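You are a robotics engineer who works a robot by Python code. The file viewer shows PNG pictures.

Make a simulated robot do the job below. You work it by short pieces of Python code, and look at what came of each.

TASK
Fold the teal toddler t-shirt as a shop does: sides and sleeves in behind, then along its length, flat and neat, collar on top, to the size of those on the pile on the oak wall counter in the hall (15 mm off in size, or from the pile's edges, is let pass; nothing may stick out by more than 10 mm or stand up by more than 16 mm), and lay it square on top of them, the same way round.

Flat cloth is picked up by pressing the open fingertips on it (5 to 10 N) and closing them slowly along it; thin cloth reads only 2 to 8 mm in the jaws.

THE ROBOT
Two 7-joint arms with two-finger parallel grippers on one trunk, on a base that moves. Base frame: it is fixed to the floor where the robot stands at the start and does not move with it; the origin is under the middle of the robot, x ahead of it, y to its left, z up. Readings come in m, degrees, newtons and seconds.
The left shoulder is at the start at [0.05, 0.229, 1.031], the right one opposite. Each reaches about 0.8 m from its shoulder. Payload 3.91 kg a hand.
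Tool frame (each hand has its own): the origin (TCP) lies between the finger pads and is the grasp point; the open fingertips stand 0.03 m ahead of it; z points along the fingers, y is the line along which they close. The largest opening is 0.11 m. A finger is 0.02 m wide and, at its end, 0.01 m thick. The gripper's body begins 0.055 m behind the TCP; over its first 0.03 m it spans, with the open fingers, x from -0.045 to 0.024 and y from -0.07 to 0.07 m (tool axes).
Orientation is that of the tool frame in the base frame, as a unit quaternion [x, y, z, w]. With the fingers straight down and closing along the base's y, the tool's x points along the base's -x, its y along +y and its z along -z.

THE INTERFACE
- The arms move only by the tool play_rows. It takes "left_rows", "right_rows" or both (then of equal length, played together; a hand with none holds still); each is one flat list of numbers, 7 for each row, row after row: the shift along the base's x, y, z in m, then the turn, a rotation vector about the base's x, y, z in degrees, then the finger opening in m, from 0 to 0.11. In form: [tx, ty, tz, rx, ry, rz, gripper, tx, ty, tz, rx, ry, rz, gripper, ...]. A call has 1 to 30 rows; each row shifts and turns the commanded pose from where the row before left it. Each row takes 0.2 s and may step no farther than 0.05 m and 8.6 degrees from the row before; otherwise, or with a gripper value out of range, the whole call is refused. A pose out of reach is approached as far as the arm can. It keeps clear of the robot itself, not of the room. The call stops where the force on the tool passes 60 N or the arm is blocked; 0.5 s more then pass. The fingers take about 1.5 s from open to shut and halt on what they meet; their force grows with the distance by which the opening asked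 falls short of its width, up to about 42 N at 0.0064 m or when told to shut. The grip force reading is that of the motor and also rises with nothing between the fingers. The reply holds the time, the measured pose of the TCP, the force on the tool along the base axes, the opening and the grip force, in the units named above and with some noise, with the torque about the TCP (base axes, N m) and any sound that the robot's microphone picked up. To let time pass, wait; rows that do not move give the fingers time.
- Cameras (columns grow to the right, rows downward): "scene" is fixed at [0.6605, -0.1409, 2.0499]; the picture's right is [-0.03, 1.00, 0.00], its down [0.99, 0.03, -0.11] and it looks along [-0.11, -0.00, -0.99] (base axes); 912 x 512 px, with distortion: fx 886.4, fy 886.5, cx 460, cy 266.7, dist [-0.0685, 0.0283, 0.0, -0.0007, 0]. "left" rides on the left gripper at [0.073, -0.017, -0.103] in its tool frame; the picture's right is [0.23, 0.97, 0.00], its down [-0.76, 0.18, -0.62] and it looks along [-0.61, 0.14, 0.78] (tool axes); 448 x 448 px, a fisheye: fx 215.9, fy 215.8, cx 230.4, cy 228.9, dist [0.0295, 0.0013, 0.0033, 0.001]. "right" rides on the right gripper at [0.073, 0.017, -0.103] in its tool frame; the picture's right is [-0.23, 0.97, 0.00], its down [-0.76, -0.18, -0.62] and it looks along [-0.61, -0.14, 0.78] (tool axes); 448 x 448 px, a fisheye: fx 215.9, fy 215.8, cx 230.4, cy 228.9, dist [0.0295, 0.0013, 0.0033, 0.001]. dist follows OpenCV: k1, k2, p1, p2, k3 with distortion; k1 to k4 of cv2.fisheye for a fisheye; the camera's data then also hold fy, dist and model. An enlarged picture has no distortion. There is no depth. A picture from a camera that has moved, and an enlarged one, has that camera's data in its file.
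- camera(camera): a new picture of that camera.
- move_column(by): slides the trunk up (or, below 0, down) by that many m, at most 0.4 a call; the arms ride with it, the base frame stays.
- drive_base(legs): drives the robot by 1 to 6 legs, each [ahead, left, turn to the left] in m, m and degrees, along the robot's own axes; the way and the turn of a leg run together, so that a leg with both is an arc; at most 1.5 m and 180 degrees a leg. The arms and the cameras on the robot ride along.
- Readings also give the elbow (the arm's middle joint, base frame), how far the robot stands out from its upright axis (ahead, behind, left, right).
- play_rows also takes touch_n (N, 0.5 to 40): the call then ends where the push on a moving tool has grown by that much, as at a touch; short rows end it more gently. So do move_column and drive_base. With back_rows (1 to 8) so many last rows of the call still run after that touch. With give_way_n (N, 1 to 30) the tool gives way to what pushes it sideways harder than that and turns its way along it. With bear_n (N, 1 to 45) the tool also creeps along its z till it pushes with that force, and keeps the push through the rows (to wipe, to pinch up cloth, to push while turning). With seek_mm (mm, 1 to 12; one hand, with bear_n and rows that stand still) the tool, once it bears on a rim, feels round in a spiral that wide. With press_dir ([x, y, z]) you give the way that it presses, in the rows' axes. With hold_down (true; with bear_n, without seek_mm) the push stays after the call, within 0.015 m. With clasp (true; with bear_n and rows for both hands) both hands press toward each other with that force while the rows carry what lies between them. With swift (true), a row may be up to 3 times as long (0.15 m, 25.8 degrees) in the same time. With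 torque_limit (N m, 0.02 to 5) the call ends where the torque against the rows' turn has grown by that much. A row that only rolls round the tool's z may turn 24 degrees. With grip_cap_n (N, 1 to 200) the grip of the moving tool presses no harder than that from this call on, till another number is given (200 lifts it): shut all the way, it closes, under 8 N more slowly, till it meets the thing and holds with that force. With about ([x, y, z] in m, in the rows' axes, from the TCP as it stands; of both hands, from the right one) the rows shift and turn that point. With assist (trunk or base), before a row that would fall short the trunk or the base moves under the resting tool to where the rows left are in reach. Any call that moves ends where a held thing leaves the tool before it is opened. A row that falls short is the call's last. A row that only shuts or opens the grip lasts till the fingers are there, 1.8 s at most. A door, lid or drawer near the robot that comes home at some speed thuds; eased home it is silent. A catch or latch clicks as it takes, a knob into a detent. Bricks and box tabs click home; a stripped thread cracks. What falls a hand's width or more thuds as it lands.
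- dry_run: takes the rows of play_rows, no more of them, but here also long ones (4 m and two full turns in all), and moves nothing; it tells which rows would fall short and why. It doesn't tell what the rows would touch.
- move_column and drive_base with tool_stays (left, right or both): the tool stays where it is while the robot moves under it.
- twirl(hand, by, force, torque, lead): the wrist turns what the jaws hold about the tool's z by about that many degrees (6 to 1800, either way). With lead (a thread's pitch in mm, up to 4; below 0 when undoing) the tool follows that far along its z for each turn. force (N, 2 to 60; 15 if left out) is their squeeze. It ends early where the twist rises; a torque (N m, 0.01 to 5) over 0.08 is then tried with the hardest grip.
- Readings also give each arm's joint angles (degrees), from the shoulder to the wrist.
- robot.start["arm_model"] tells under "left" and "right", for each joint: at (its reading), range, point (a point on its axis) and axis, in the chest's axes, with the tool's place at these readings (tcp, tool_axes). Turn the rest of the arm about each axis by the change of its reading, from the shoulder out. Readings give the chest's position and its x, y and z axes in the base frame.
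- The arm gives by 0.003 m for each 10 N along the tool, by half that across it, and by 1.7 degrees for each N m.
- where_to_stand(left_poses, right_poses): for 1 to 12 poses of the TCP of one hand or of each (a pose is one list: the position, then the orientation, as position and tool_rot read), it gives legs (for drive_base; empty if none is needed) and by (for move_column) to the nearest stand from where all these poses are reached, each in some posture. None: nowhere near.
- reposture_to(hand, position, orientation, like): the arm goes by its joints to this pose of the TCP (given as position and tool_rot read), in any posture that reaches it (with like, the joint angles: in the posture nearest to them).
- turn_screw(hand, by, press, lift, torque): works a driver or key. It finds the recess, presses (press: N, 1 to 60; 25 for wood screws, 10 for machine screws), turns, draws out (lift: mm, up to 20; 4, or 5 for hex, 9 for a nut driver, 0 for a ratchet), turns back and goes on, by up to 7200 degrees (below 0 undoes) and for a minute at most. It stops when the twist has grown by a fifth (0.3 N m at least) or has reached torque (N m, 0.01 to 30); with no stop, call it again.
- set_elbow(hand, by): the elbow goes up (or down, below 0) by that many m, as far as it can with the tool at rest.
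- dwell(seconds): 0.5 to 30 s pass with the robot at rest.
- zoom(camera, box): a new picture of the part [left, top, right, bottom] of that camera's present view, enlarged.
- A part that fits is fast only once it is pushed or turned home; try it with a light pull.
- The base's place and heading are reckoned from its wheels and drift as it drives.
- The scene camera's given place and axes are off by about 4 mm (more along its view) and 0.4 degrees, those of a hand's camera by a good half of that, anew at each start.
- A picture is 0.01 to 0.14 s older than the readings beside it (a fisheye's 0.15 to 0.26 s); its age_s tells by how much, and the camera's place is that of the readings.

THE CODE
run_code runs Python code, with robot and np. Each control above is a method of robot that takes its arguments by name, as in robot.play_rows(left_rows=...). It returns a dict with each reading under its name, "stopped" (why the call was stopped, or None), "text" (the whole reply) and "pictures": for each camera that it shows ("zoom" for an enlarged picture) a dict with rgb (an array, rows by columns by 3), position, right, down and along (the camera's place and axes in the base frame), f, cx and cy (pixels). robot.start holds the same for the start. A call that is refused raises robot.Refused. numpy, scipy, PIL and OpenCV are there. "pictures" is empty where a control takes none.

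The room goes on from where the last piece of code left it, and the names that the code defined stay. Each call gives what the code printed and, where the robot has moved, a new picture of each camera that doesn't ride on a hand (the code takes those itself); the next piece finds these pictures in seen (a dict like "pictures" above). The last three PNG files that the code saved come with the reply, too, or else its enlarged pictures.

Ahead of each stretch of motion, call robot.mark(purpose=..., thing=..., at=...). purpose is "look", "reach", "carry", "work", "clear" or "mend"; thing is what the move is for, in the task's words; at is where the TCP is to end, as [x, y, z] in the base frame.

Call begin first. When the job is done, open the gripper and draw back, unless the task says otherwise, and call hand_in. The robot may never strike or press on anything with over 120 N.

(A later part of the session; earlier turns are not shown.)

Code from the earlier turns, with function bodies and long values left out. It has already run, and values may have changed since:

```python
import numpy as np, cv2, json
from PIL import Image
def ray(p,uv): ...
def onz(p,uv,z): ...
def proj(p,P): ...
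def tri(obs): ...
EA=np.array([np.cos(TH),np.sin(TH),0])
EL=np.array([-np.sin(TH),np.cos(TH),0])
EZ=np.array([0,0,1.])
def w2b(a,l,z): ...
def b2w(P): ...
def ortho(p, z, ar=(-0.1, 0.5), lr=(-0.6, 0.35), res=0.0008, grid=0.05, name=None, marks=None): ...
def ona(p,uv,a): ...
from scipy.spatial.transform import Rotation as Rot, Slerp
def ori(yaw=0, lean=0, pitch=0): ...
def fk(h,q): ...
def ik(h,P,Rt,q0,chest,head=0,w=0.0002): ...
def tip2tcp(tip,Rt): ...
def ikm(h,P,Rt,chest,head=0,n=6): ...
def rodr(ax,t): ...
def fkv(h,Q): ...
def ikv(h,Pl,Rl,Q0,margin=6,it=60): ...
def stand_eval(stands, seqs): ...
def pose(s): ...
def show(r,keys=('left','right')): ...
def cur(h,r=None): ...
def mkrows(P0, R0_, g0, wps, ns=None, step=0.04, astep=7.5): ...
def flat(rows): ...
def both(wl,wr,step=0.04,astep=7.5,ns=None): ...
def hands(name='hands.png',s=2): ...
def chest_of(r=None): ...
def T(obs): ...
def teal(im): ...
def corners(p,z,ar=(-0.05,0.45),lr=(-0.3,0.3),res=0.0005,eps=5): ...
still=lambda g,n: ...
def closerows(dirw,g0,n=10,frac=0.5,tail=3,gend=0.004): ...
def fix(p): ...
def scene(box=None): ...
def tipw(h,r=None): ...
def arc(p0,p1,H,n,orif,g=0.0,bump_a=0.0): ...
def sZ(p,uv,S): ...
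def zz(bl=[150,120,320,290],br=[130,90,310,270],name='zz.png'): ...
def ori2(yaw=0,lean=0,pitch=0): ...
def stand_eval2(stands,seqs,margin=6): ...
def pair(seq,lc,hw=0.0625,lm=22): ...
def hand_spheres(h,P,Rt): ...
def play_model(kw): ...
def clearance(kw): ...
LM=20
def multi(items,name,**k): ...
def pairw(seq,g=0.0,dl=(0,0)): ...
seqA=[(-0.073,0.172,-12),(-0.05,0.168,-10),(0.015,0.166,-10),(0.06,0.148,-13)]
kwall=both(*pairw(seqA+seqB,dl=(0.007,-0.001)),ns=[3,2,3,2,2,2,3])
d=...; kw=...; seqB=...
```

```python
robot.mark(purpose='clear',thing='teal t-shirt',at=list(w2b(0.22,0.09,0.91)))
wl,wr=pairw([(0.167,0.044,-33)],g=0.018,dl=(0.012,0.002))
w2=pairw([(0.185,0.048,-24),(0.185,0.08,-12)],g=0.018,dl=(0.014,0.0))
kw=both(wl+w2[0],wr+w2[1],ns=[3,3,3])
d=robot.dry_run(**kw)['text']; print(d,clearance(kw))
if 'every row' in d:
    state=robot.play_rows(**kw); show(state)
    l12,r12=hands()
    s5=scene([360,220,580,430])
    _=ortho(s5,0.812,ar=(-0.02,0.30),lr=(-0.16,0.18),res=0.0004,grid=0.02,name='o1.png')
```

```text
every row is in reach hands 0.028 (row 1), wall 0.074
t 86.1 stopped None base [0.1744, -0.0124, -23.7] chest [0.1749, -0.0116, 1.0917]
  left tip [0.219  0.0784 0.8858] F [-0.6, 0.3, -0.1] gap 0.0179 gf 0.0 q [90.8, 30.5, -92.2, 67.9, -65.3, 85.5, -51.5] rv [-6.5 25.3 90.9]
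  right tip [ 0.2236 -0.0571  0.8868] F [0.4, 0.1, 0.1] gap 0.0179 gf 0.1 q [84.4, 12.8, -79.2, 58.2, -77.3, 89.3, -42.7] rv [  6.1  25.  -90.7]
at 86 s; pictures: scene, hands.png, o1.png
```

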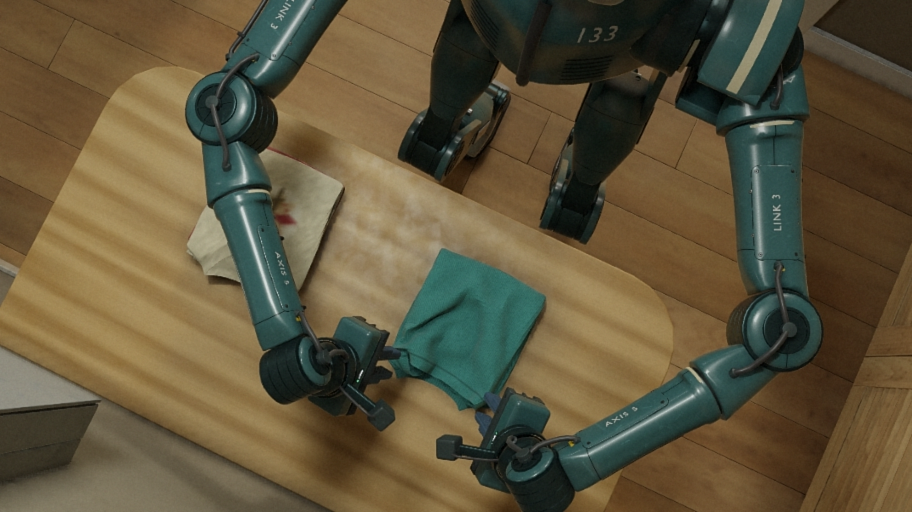

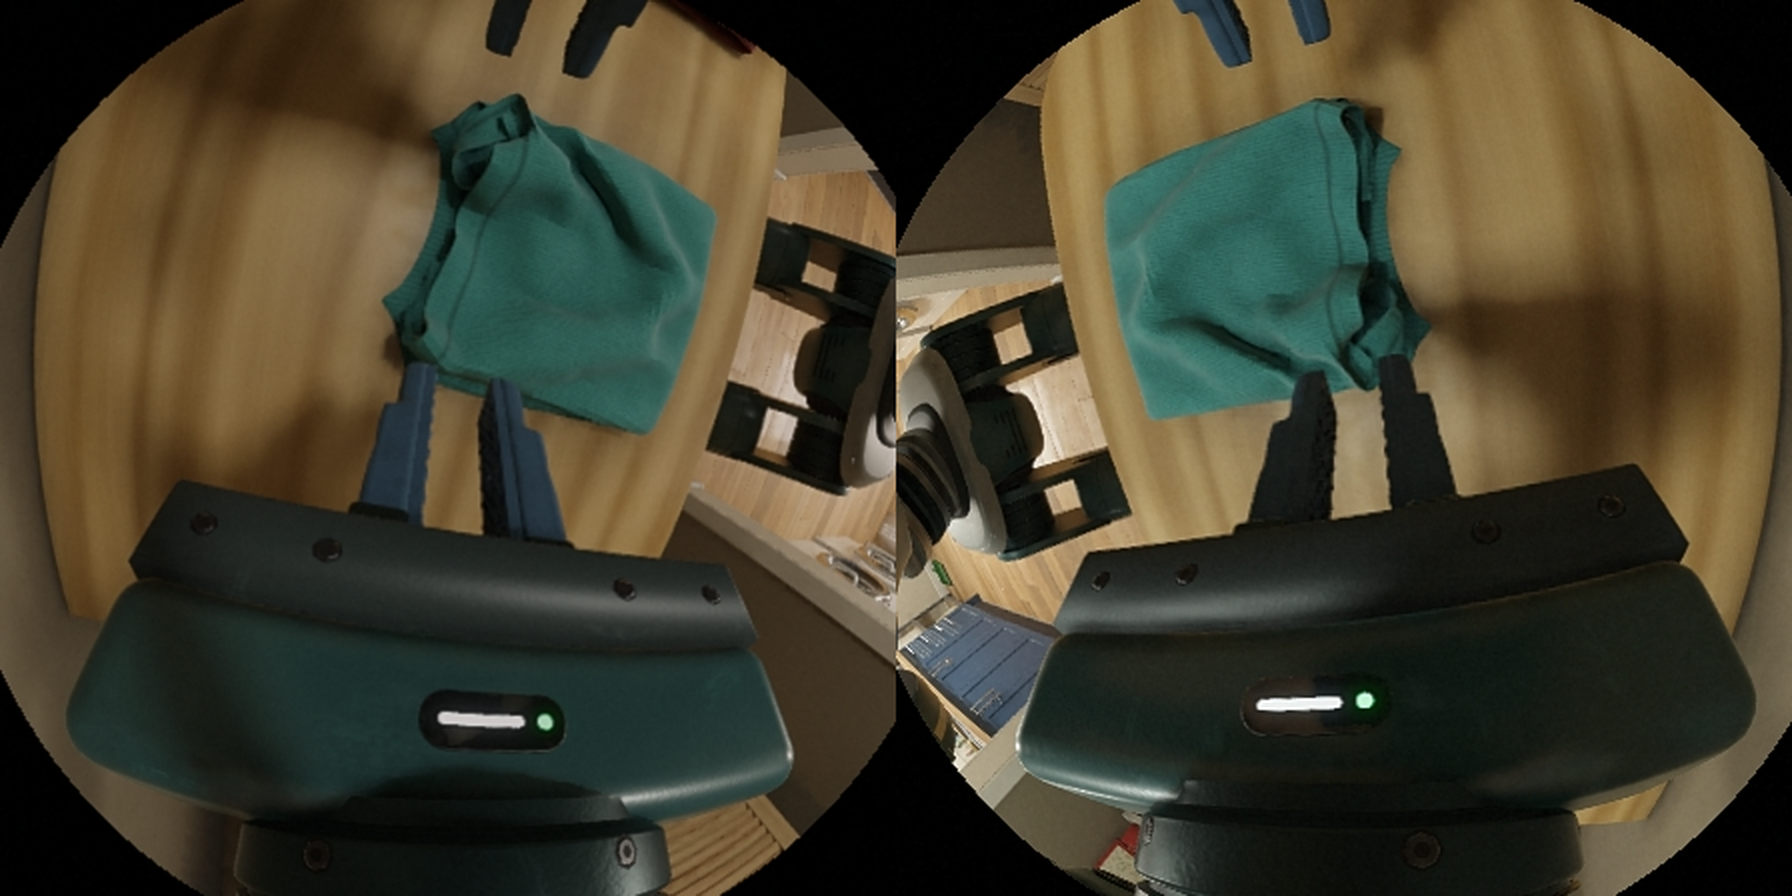

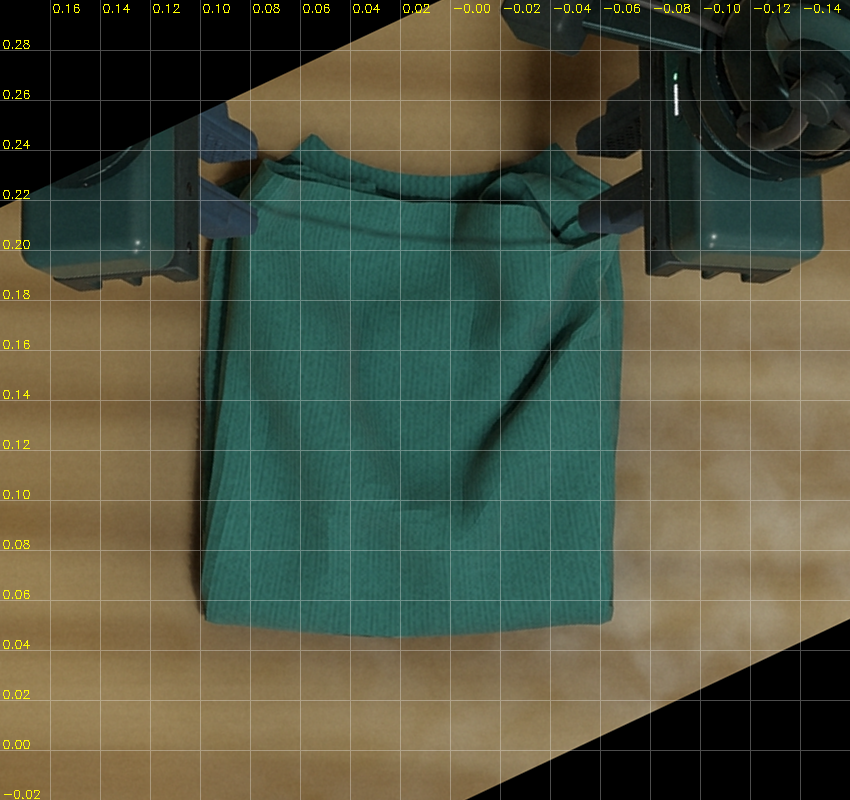

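```python
l12z,r12z=zz([180,30,370,230],[90,30,290,230])
s6=scene([380,310,500,420]); Image.fromarray(s6['rgb']).save('s1.png')
```

```text
at 86 s; pictures: zz.png, s1.png
```

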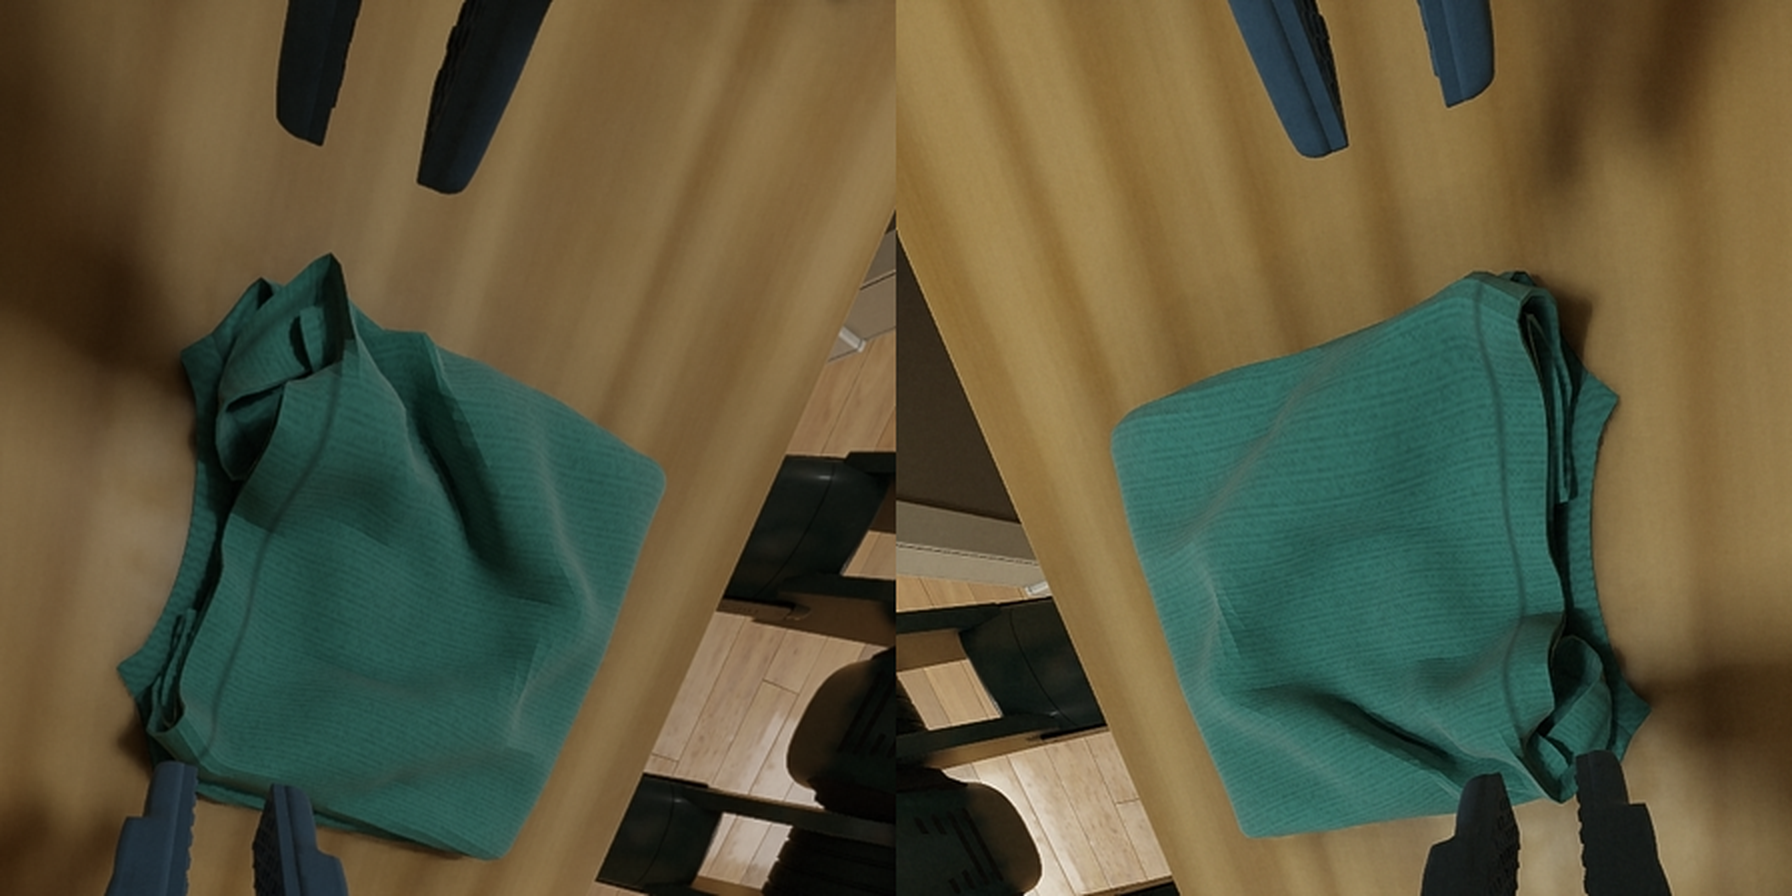

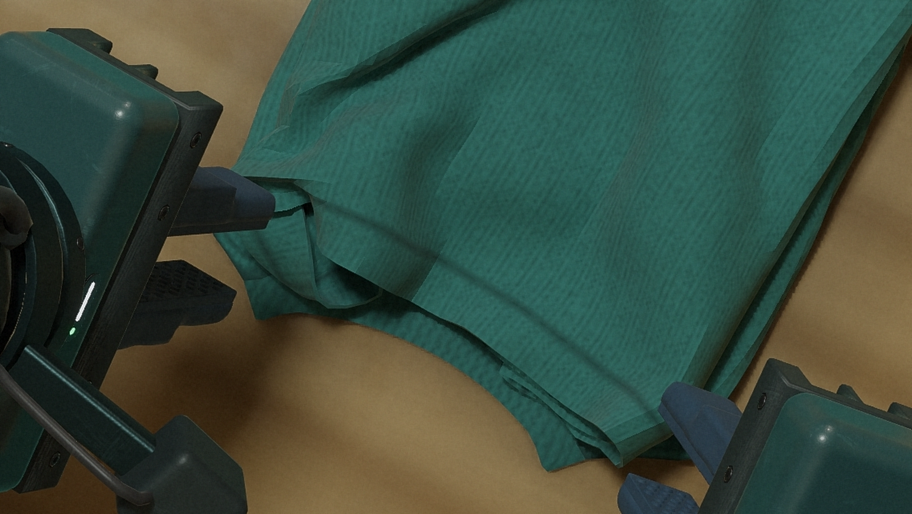

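```python
wl=[((0.17,0.05,0.885),ori2(45,10,-6),0.07),((0.122,0.016,0.86),ori2(3,1,0),0.11),((0.118,0.013,0.812),ori2(0,0,0),0.11)]
wr=[((0.21,-0.15,0.91),ori2(-90,-LM,-12),0.04),((0.19,-0.22,0.91),ori2(-90,-LM,-15),0.04),((0.19,-0.225,0.91),ori2(-90,-LM,-15),0.04)]
kw=both(wl,wr,ns=[6,6,4])
d=robot.dry_run(**kw)['text']; print(d,clearance(kw))
if 'every row' in d:
    robot.mark(purpose='reach',thing='folded teal t-shirt',at=list(w2b(0.118,0.013,0.835)))
    state=robot.play_rows(**kw); show(state); tq0=np.array(state['left_torque']); print(tq0)
    state=robot.play_rows(left_rows=still(0.11,7),bear_n=6); show(state)
    def tq():
        Rt=cur('left')[1]; return 'torque tool',np.round(Rt.inv().apply(state['left_torque']),3),'F tool',np.round(Rt.inv().apply(state['left_force']),1)
    print(tq())
    l13,r13=hands()
```

```text
every row is in reach hands 0.040 (row 1), wall 0.123
t 89.6 stopped None base [0.1744, -0.0124, -23.7] chest [0.1751, -0.0114, 1.0962]
  left tip [0.1174 0.0127 0.8116] F [-0.3, 0.1, 0.7] gap 0.1101 gf 0.0 q [88.0, 25.1, -99.2, 100.1, -93.8, 80.2, -104.2] rv [-0.1 -0.2  0.3]
  right tip [ 0.1892 -0.2242  0.9095] F [0.5, 0.7, 0.1] gap 0.04 gf 0.1 q [83.1, 38.5, -76.0, 74.8, -72.6, 97.1, -49.0] rv [  4.3  27.6 -91. ]
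[-0.04 -0.09  0.  ]
t 91.2 stopped None base [0.1744, -0.0124, -23.7] chest [0.1748, -0.0114, 1.0962]
  left tip [0.1176 0.0122 0.8078] F [-0.6, 0.1, 5.4] gap 0.1101 gf 0.0 q [87.6, 25.0, -99.5, 99.9, -94.3, 79.8, -104.3] rv [-0.2 -0.3  0.3]
  right tip [ 0.189  -0.2242  0.9096] F [0.4, 0.7, 0.1] gap 0.04 gf 0.1 q [83.1, 38.5, -76.0, 74.8, -72.6, 97.1, -49.0] rv [  4.3  27.6 -91. ]
('torque tool', array([-0.052, -0.097,  0.001]), 'F tool', array([ 0.6, -0.2, -5.4]))
at 91 s; pictures: scene, hands.png
```

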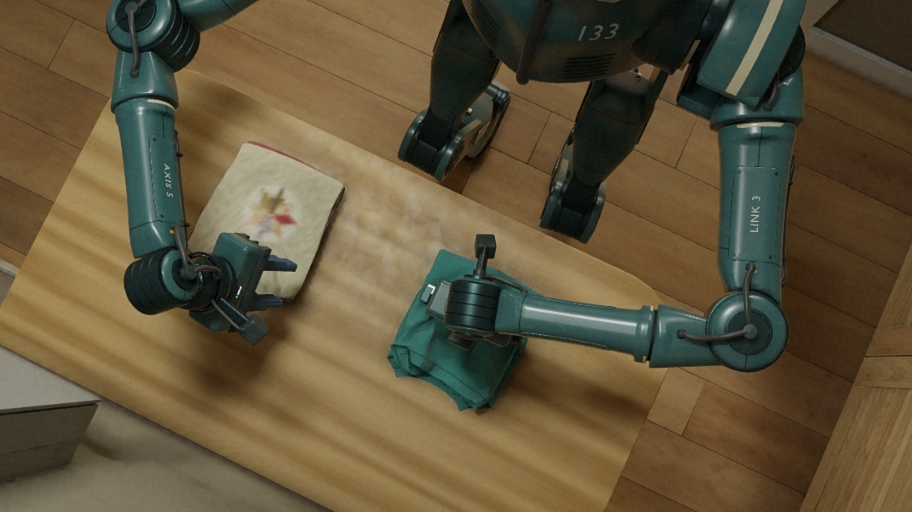

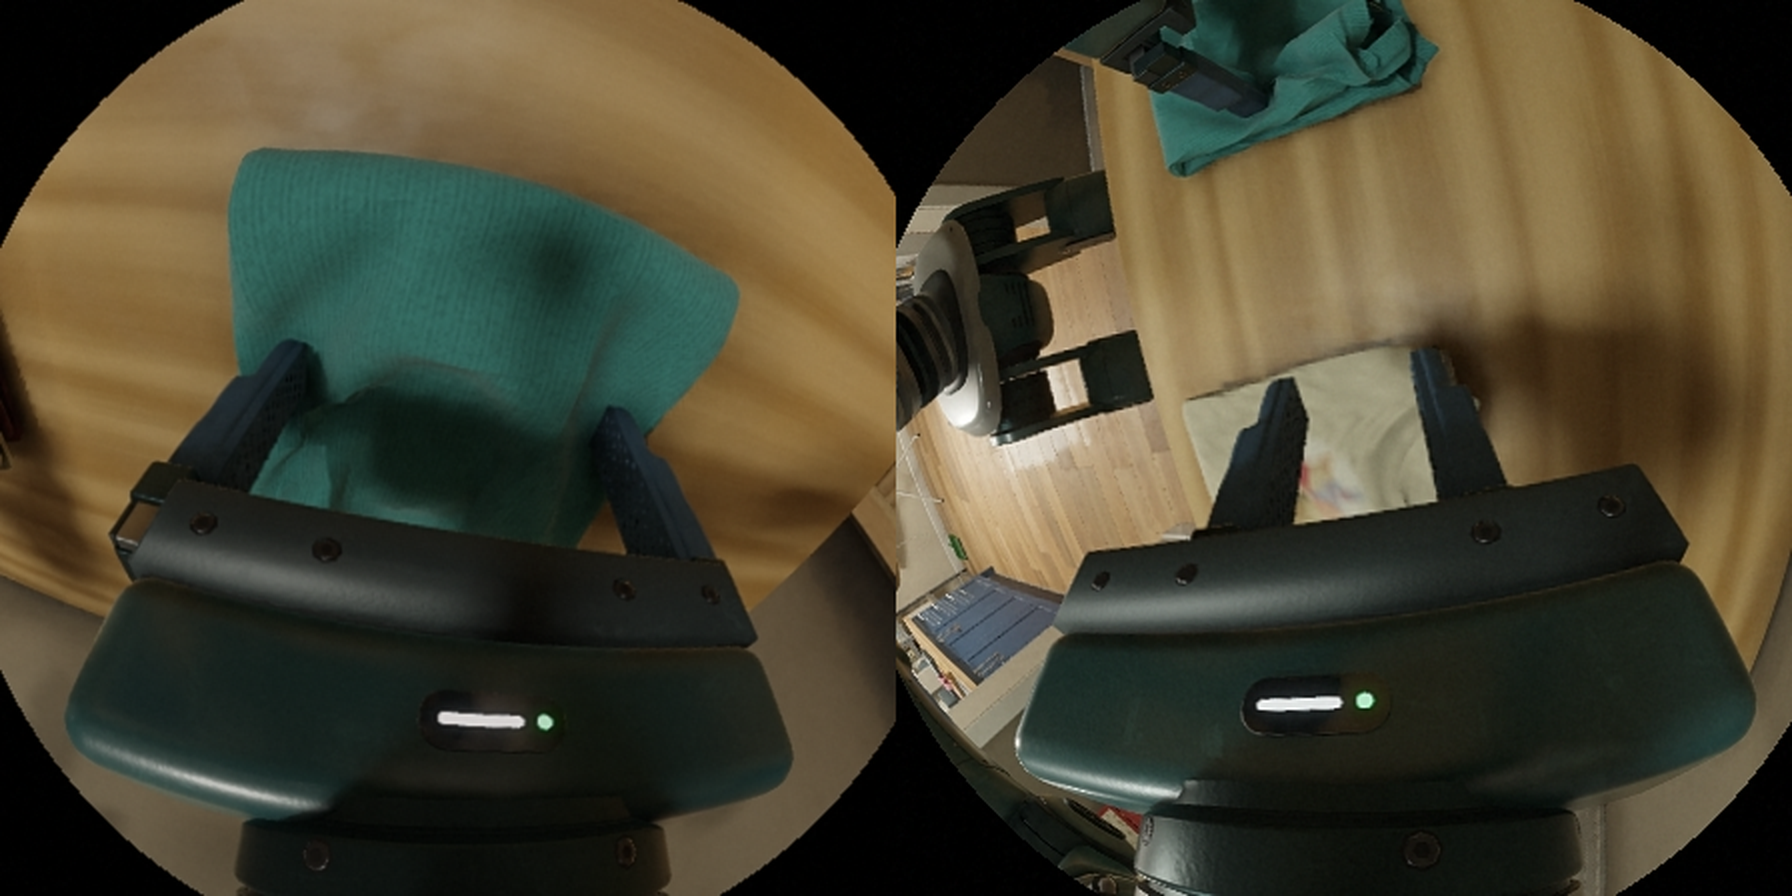

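```python
robot.mark(purpose='work',thing='folded teal t-shirt: turn it half round',at=list(w2b(0.103,-0.04,0.838)))
def spin(deg,n,da,dl,F=5):
    dv=(da*EA+dl*EL)/n
    return robot.play_rows(left_rows=flat([list(dv)+[0,0,deg/n,0.11]]*n),bear_n=F)
state=spin(36,6,0,-0.008); show(state,['left']); print(tq())
l14=robot.camera(camera='left')['pictures']['left']
Image.fromarray(np.hstack([l13['rgb'],l14['rgb']])).resize((1792,896),Image.LANCZOS).save('hands.png')
s6=scene([340,200,600,440]); _=ortho(s6,0.812,ar=(-0.04,0.30),lr=(-0.18,0.18),res=0.0004,grid=0.02,name='o1.png')
```

```text
t 92.9 stopped None base [0.1744, -0.0124, -23.7] chest [0.1748, -0.0114, 1.0962]
  left tip [0.1179 0.0049 0.8078] F [-0.4, 0.9, 4.5] gap 0.1101 gf 0.1 q [86.6, 23.7, -98.2, 99.0, -95.0, 81.0, -68.5] rv [-0.  -0.4 35.6]
('torque tool', array([ 0.026, -0.025,  0.1  ]), 'F tool', array([ 0.2,  1. , -4.5]))
at 94 s; pictures: scene, hands.png, o1.png
```

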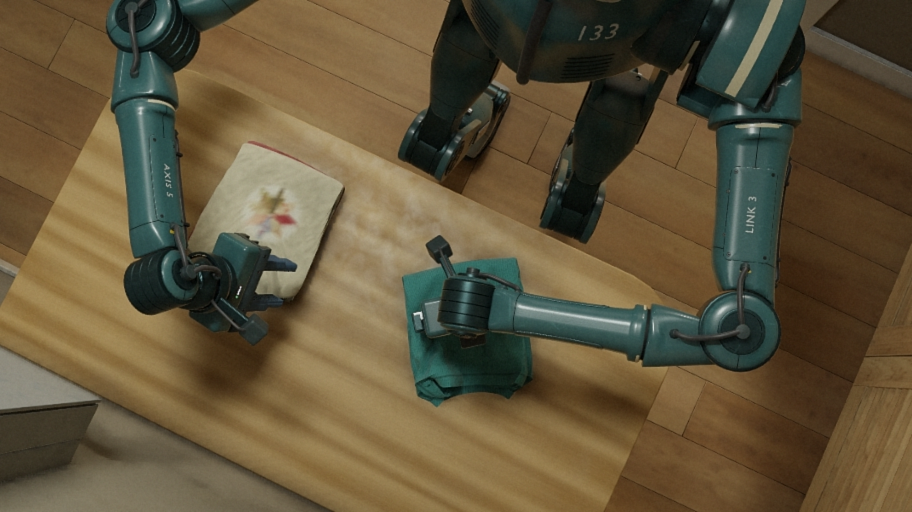

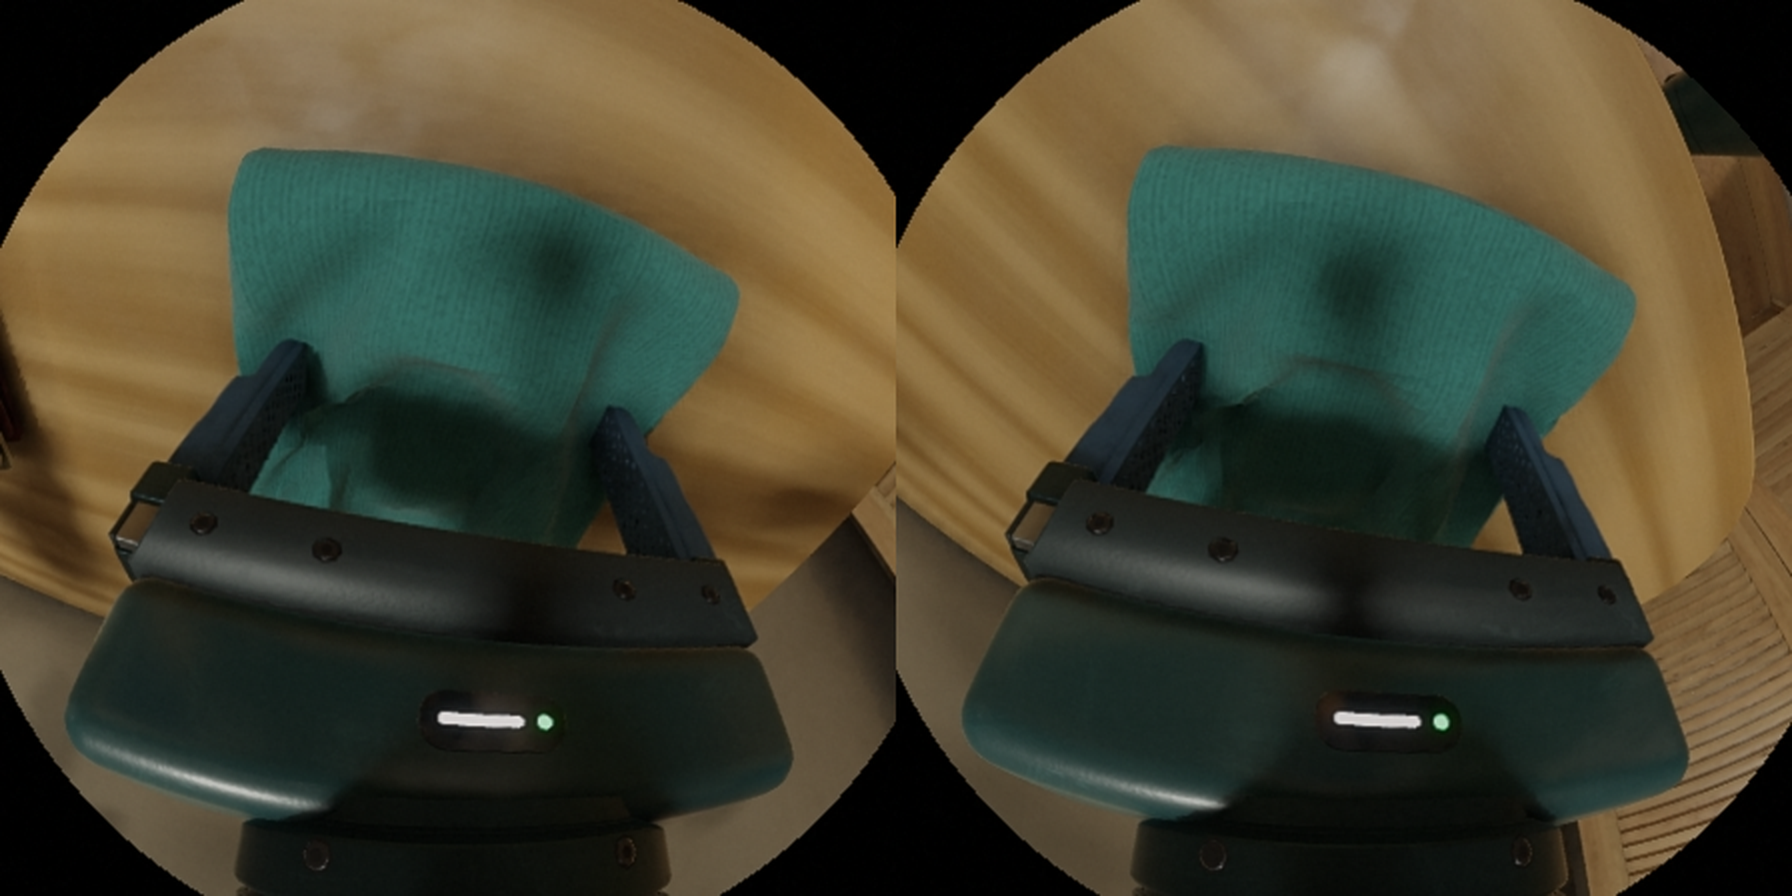

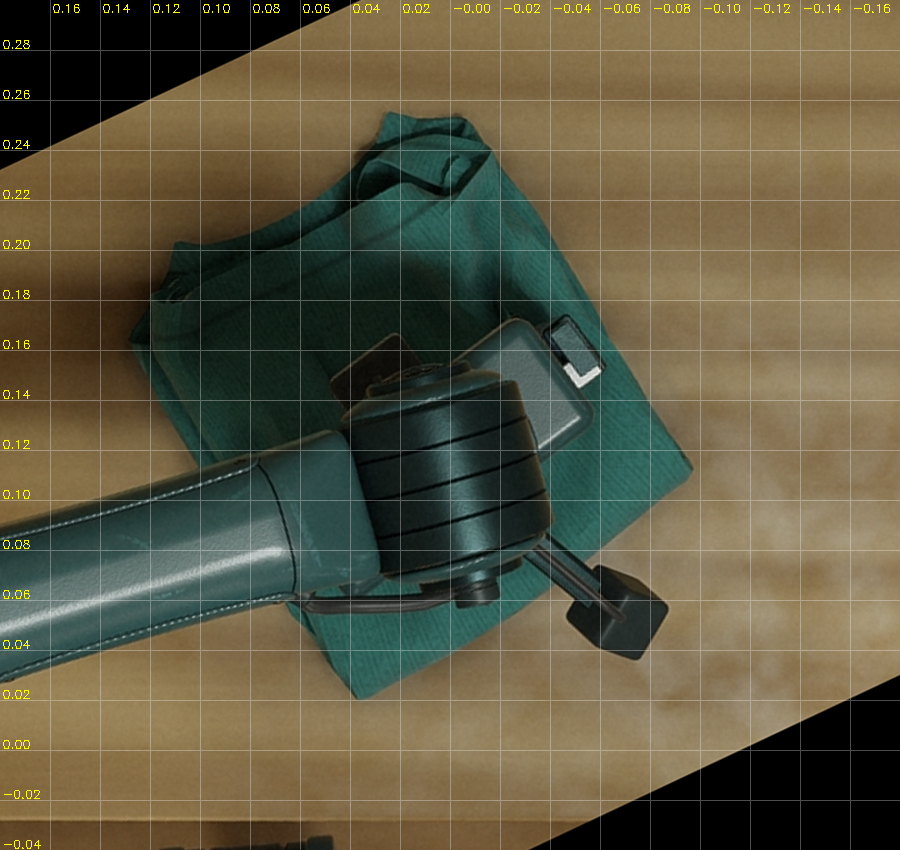

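```python
n=21; dv=(-0.011*EA-0.04*EL)/n
rows=flat([list(dv)+[0,0,145.5/n,0.11]]*n)
print(clearance({'left_rows':rows}), robot.dry_run(left_rows=rows)['text'])
state=robot.play_rows(left_rows=rows,bear_n=5); show(state,['left']); print(tq())
l14=robot.camera(camera='left')['pictures']['left']
Image.fromarray(np.hstack([l13['rgb'],l14['rgb']])).resize((1792,896),Image.LANCZOS).save('hands.png')
s6=scene([300,170,560,410]); _=ortho(s6,0.812,ar=(-0.06,0.28),lr=(-0.22,0.14),res=0.0004,grid=0.02,name='o1.png')
```

```text
hands 0.106 (row 10), wall 0.151 every row is in reach
t 100.2 stopped None base [0.1744, -0.0124, -23.7] chest [0.1748, -0.0114, 1.0962]
  left tip [ 0.1074 -0.0341  0.8076] F [-0.6, 0.8, 5.3] gap 0.1098 gf 0.0 q [81.0, 17.7, -91.7, 96.5, -99.0, 86.7, 80.5] rv [  -0.     0.2 -178.6]
('torque tool', array([-0.04,  0.06,  0.1 ]), 'F tool', array([-0.9, -0.5, -5.3]))
at 100 s; pictures: scene, hands.png, o1.png
```

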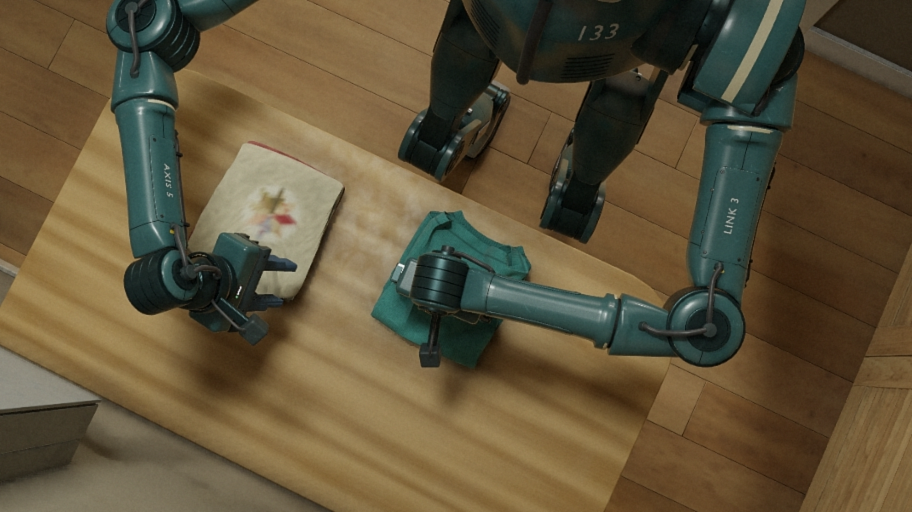

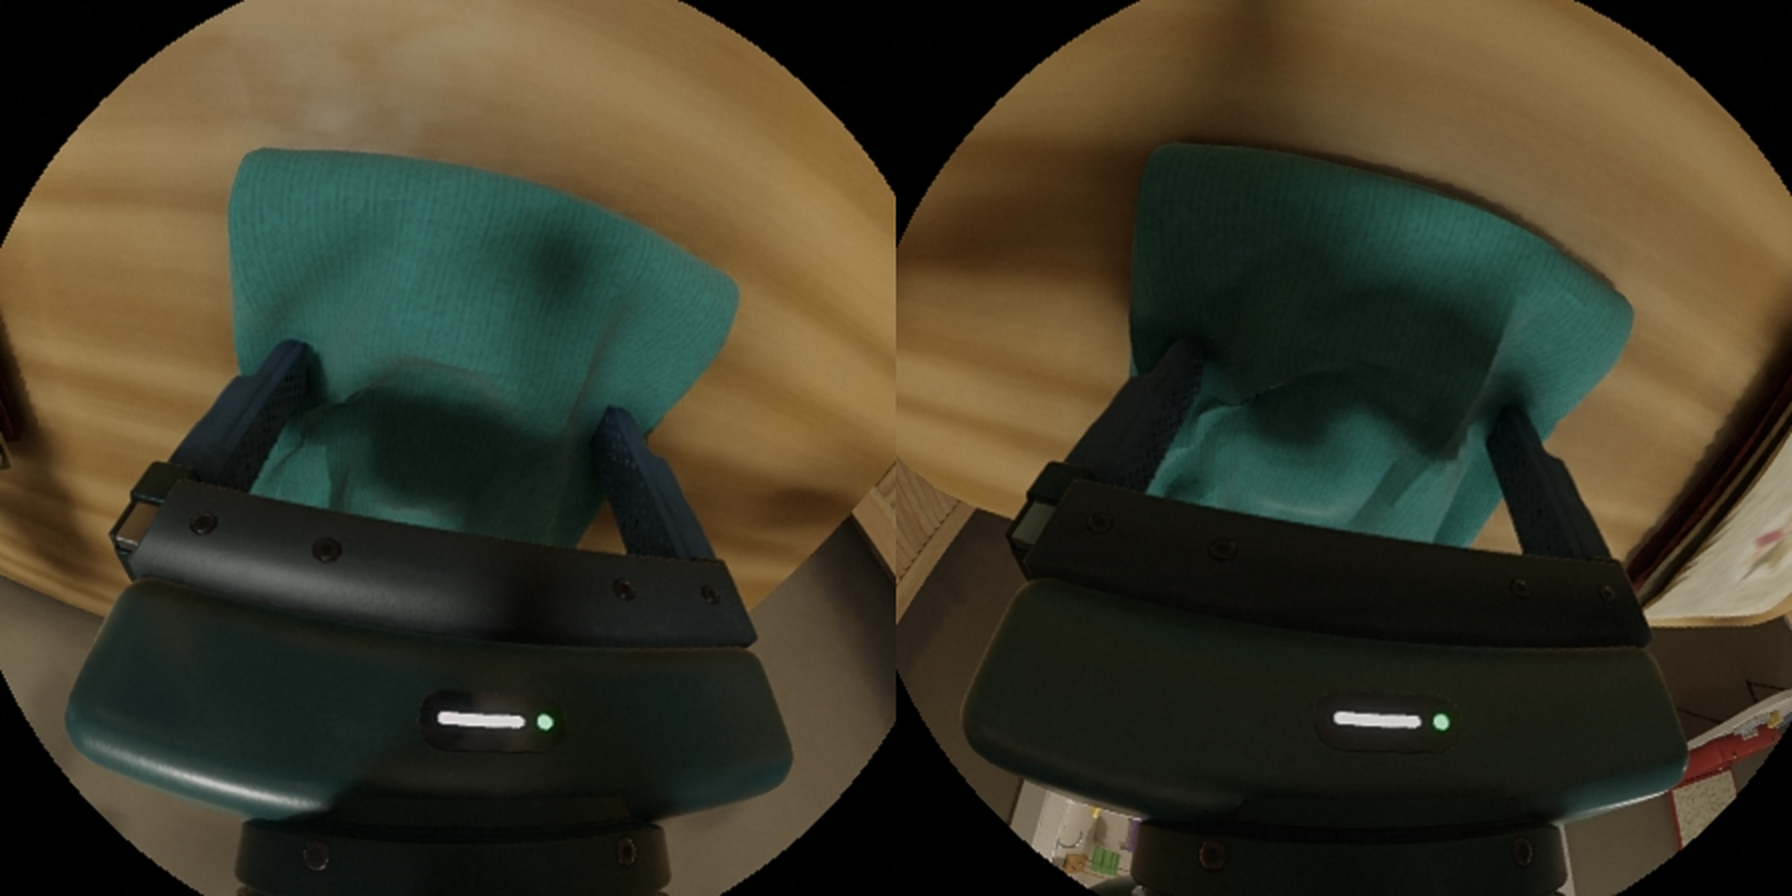

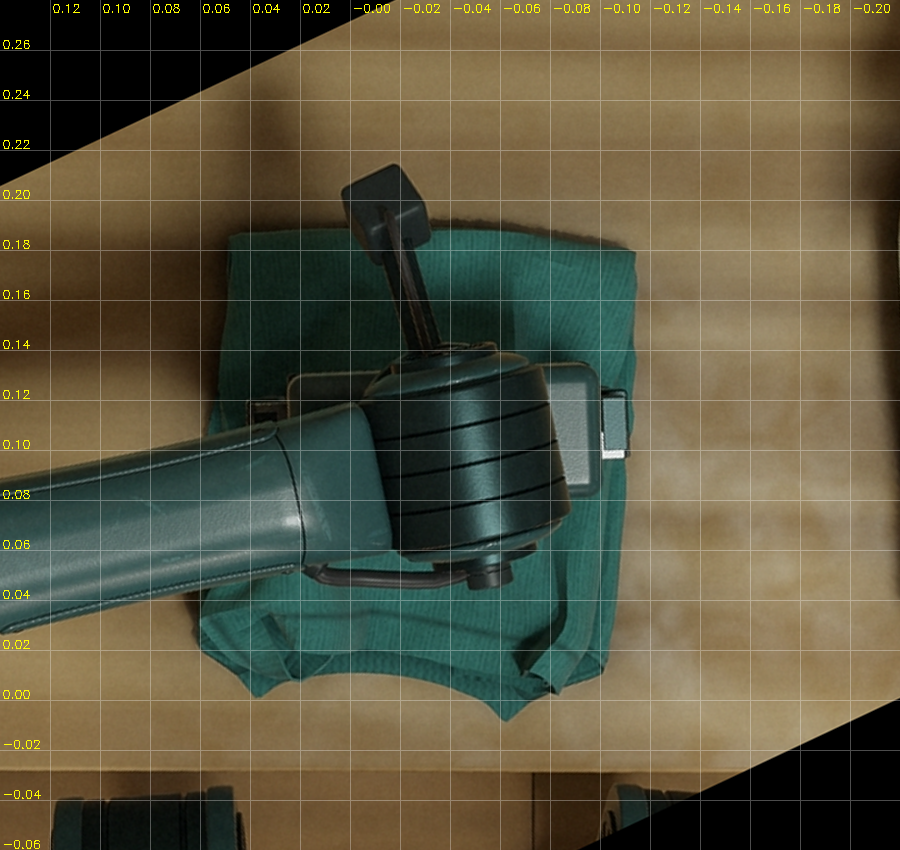

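```python
YW=-3.0
def ori3(yaw,lean,pitch,turn=0): return Rot.from_rotvec(np.radians(turn)*EZ)*ori2(yaw,lean,pitch)
LM=21
p=tipw('left')
wl=[(p+[0,0,0.03],ori2(181,0,0),0.11),((0.14,0.0,0.875),ori2(150,8,-8),0.07),((0.19,0.028,0.87),ori2(105,19,-26),0.044),((0.195,0.028,0.85),ori3(90,LM,-35,YW),0.044)]
wr=[((0.19,-0.22,0.91),ori2(-90,-LM,-15),0.044),((0.195,-0.18,0.90),ori2(-90,-LM,-22),0.044),((0.195,-0.12,0.875),ori3(-90,-LM,-31,-2),0.044),((0.192,-0.094,0.853),ori3(-90,-LM,-35,YW),0.044)]
kw=both(wl,wr,step=0.03,astep=8)
d=robot.dry_run(**kw)['text']; print(d,clearance(kw))
st=np.array([[-0.321,-0.05,-23.7,dz] for dz in(0.065,0.11,0.15,0.19)]+[[-0.36,-0.15,-23.7,dz] for dz in(0.065,0.11,0.15,0.19)])
seqD=[(0.19,1.06,0),(0.25,1.06,8),(0.12,0.92,25),(0.04,0.86,35),(0.03,0.86,45)]
print(np.round(np.c_[st,stand_eval2(st,pair(seqD,-0.30,0.06,21),3)[0]],3))
if 'every row' in d:
    robot.mark(purpose='reach',thing='fold of the teal t-shirt',at=list(w2b(0.19,0.035,0.84)))
    state=robot.play_rows(**kw); show(state)
    l15,r15=hands()
    s6=scene([300,170,560,410]); _=ortho(s6,0.812,ar=(-0.06,0.28),lr=(-0.22,0.14),res=0.0004,grid=0.02,name='o1.png')
```

```text
every row is in reach hands 0.026 (row 16), wall 0.076
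[[ -0.321  -0.05  -23.7     0.065   0.      0.013   0.      0.      0.
    0.      0.      0.      0.      0.   ]
 [ -0.321  -0.05  -23.7     0.11    0.      0.006   0.      0.      0.
    0.      0.      0.      0.      0.   ]
 [ -0.321  -0.05  -23.7     0.15    0.      0.002   0.      0.      0.
    0.      0.      0.      0.      0.   ]
 [ -0.321  -0.05  -23.7     0.19    0.      0.      0.      0.      0.
    0.      0.      0.      0.      0.014]
 [ -0.36   -0.15  -23.7     0.065   0.      0.      0.      0.      0.
    0.      0.      0.      0.      0.015]
 [ -0.36   -0.15  -23.7     0.11    0.      0.      0.      0.      0.
    0.      0.      0.      0.      0.   ]
 [ -0.36   -0.15  -23.7     0.15    0.      0.      0.      0.      0.
    0.      0.      0.      0.      0.   ]
 [ -0.36   -0.15  -23.7     0.19    0.      0.      0.      0.      0.
    0.      0.      0.      0.      0.   ]]
t 104.0 stopped None base [0.1744, -0.0124, -23.7] chest [0.1749, -0.0115, 1.0962]
  left tip [0.1945 0.0285 0.848 ] F [-0.7, 0.4, 0.2] gap 0.0442 gf 0.0 q [78.1, 9.2, -76.3, 35.3, -71.9, 108.8, -55.8] rv [12.7 43.1 89.7]
  right tip [ 0.1908 -0.0944  0.8524] F [0.1, 0.2, 0.5] gap 0.0438 gf 0.0 q [78.3, 10.7, -78.5, 42.2, -67.0, 102.4, -46.0] rv [-10.3  44.3 -95.4]
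at 104 s; pictures: scene, hands.png, o1.png
```

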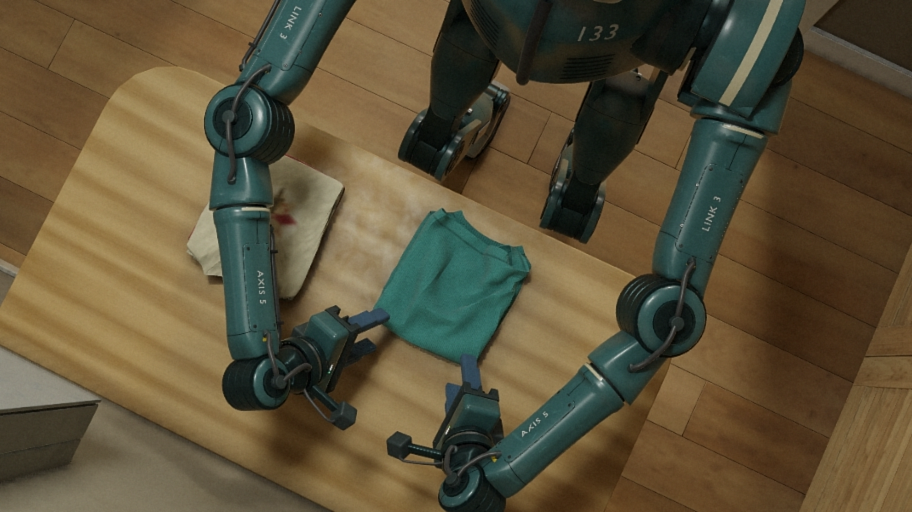

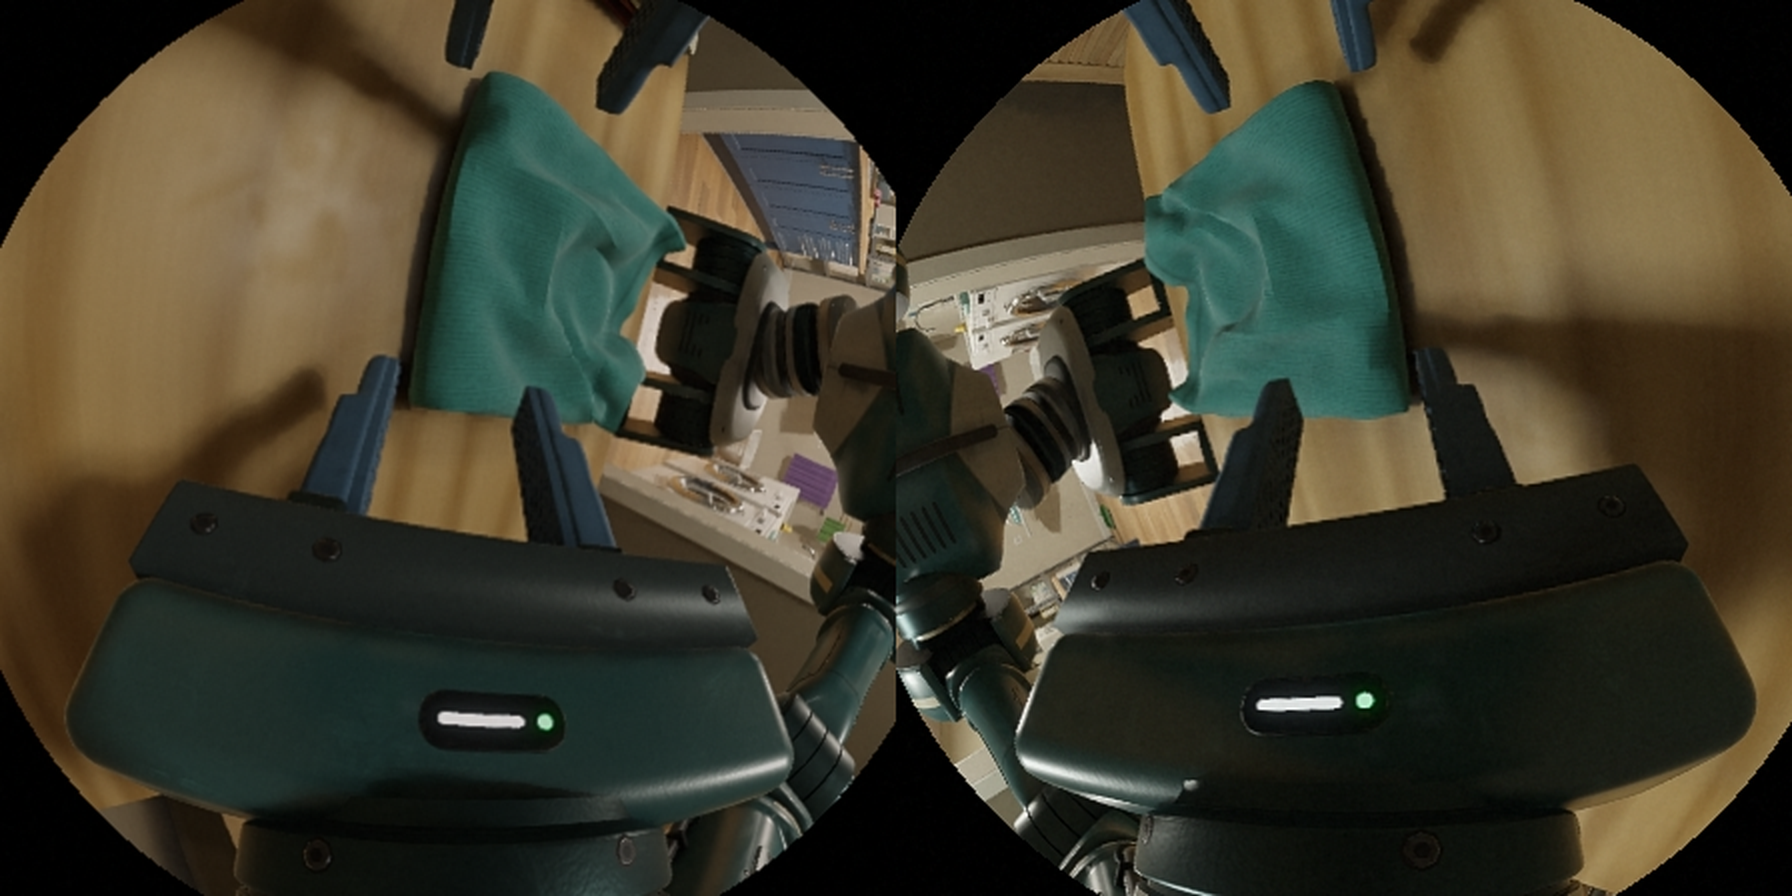

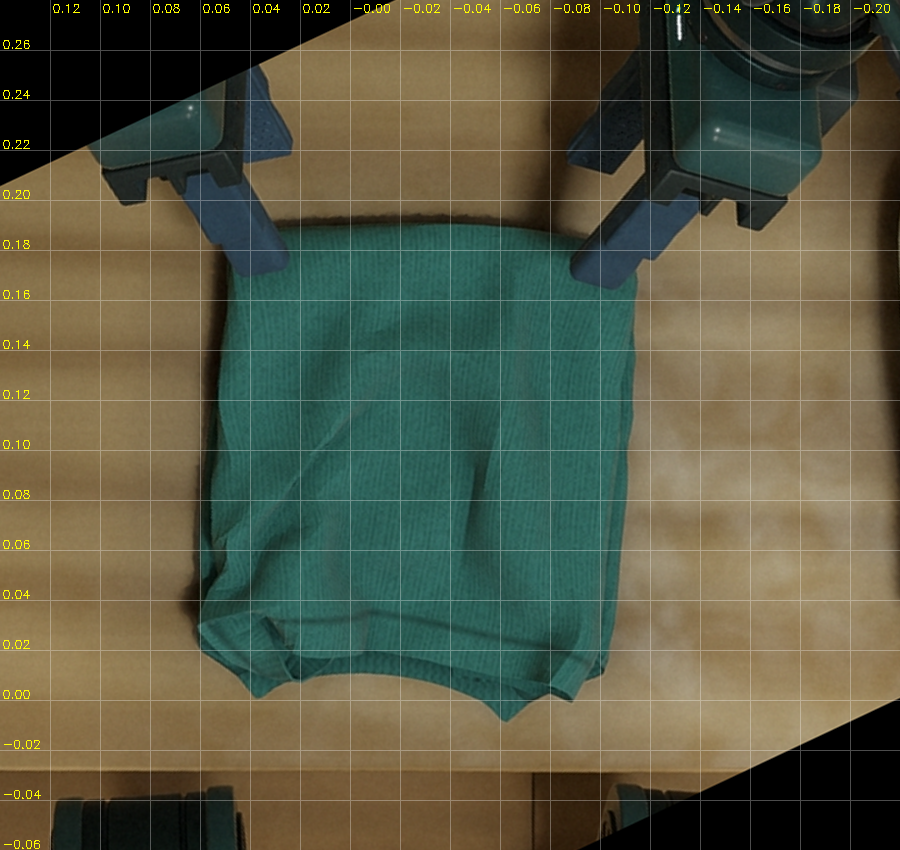

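```python
RL=ori3(90,LM,-35,YW); RR=ori3(-90,-LM,-35,YW)
kw=both([((0.174,0.0235,0.828),RL,0.044)],[((0.169,-0.094,0.829),RR,0.044)],ns=[3])
print(clearance(kw)); state=robot.play_rows(**kw); show(state)
kw=both([((0.172,0.0235,0.8185),RL,0.044)],[((0.1665,-0.094,0.8195),RR,0.044)],ns=[5])
state=robot.play_rows(**kw,touch_n=3); show(state)
za,zb=zz([150,120,310,280],[150,120,310,280])
```

```text
hands 0.021 (row 3), wall 0.083
t 105.2 stopped None base [0.1744, -0.0124, -23.7] chest [0.1751, -0.0115, 1.0962]
  left tip [0.1734 0.0236 0.8281] F [-1.0, 0.6, 0.2] gap 0.0442 gf 0.1 q [74.4, 13.9, -75.9, 46.6, -71.5, 104.9, -51.0] rv [12.2 43.3 89.5]
  right tip [ 0.1697 -0.0936  0.8295] F [0.9, 0.5, 0.4] gap 0.0438 gf 0.0 q [75.0, 14.9, -78.9, 51.7, -67.4, 98.5, -42.6] rv [-10.4  44.1 -95.2]
t 107.1 stopped stopped in row 5 (right hand): the force on the tool changed by as much as was asked; the commanded pose now lies on the row's line, as far along as the tool got base [0.1744, -0.0124, -23.7] chest [0.175, -0.0114, 1.0962]
  left tip [0.1728 0.0231 0.8192] F [-0.8, 0.5, 0.5] gap 0.0442 gf 0.0 q [73.8, 13.4, -76.5, 45.9, -72.1, 104.4, -51.7] rv [12.5 42.9 89.5]
  right tip [ 0.1672 -0.0942  0.8208] F [0.7, 0.9, 1.0] gap 0.0438 gf 0.1 q [74.2, 15.2, -79.1, 52.2, -67.8, 97.7, -42.9] rv [-10.4  44.1 -95.2]
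at 108 s; pictures: scene, zz.png
```

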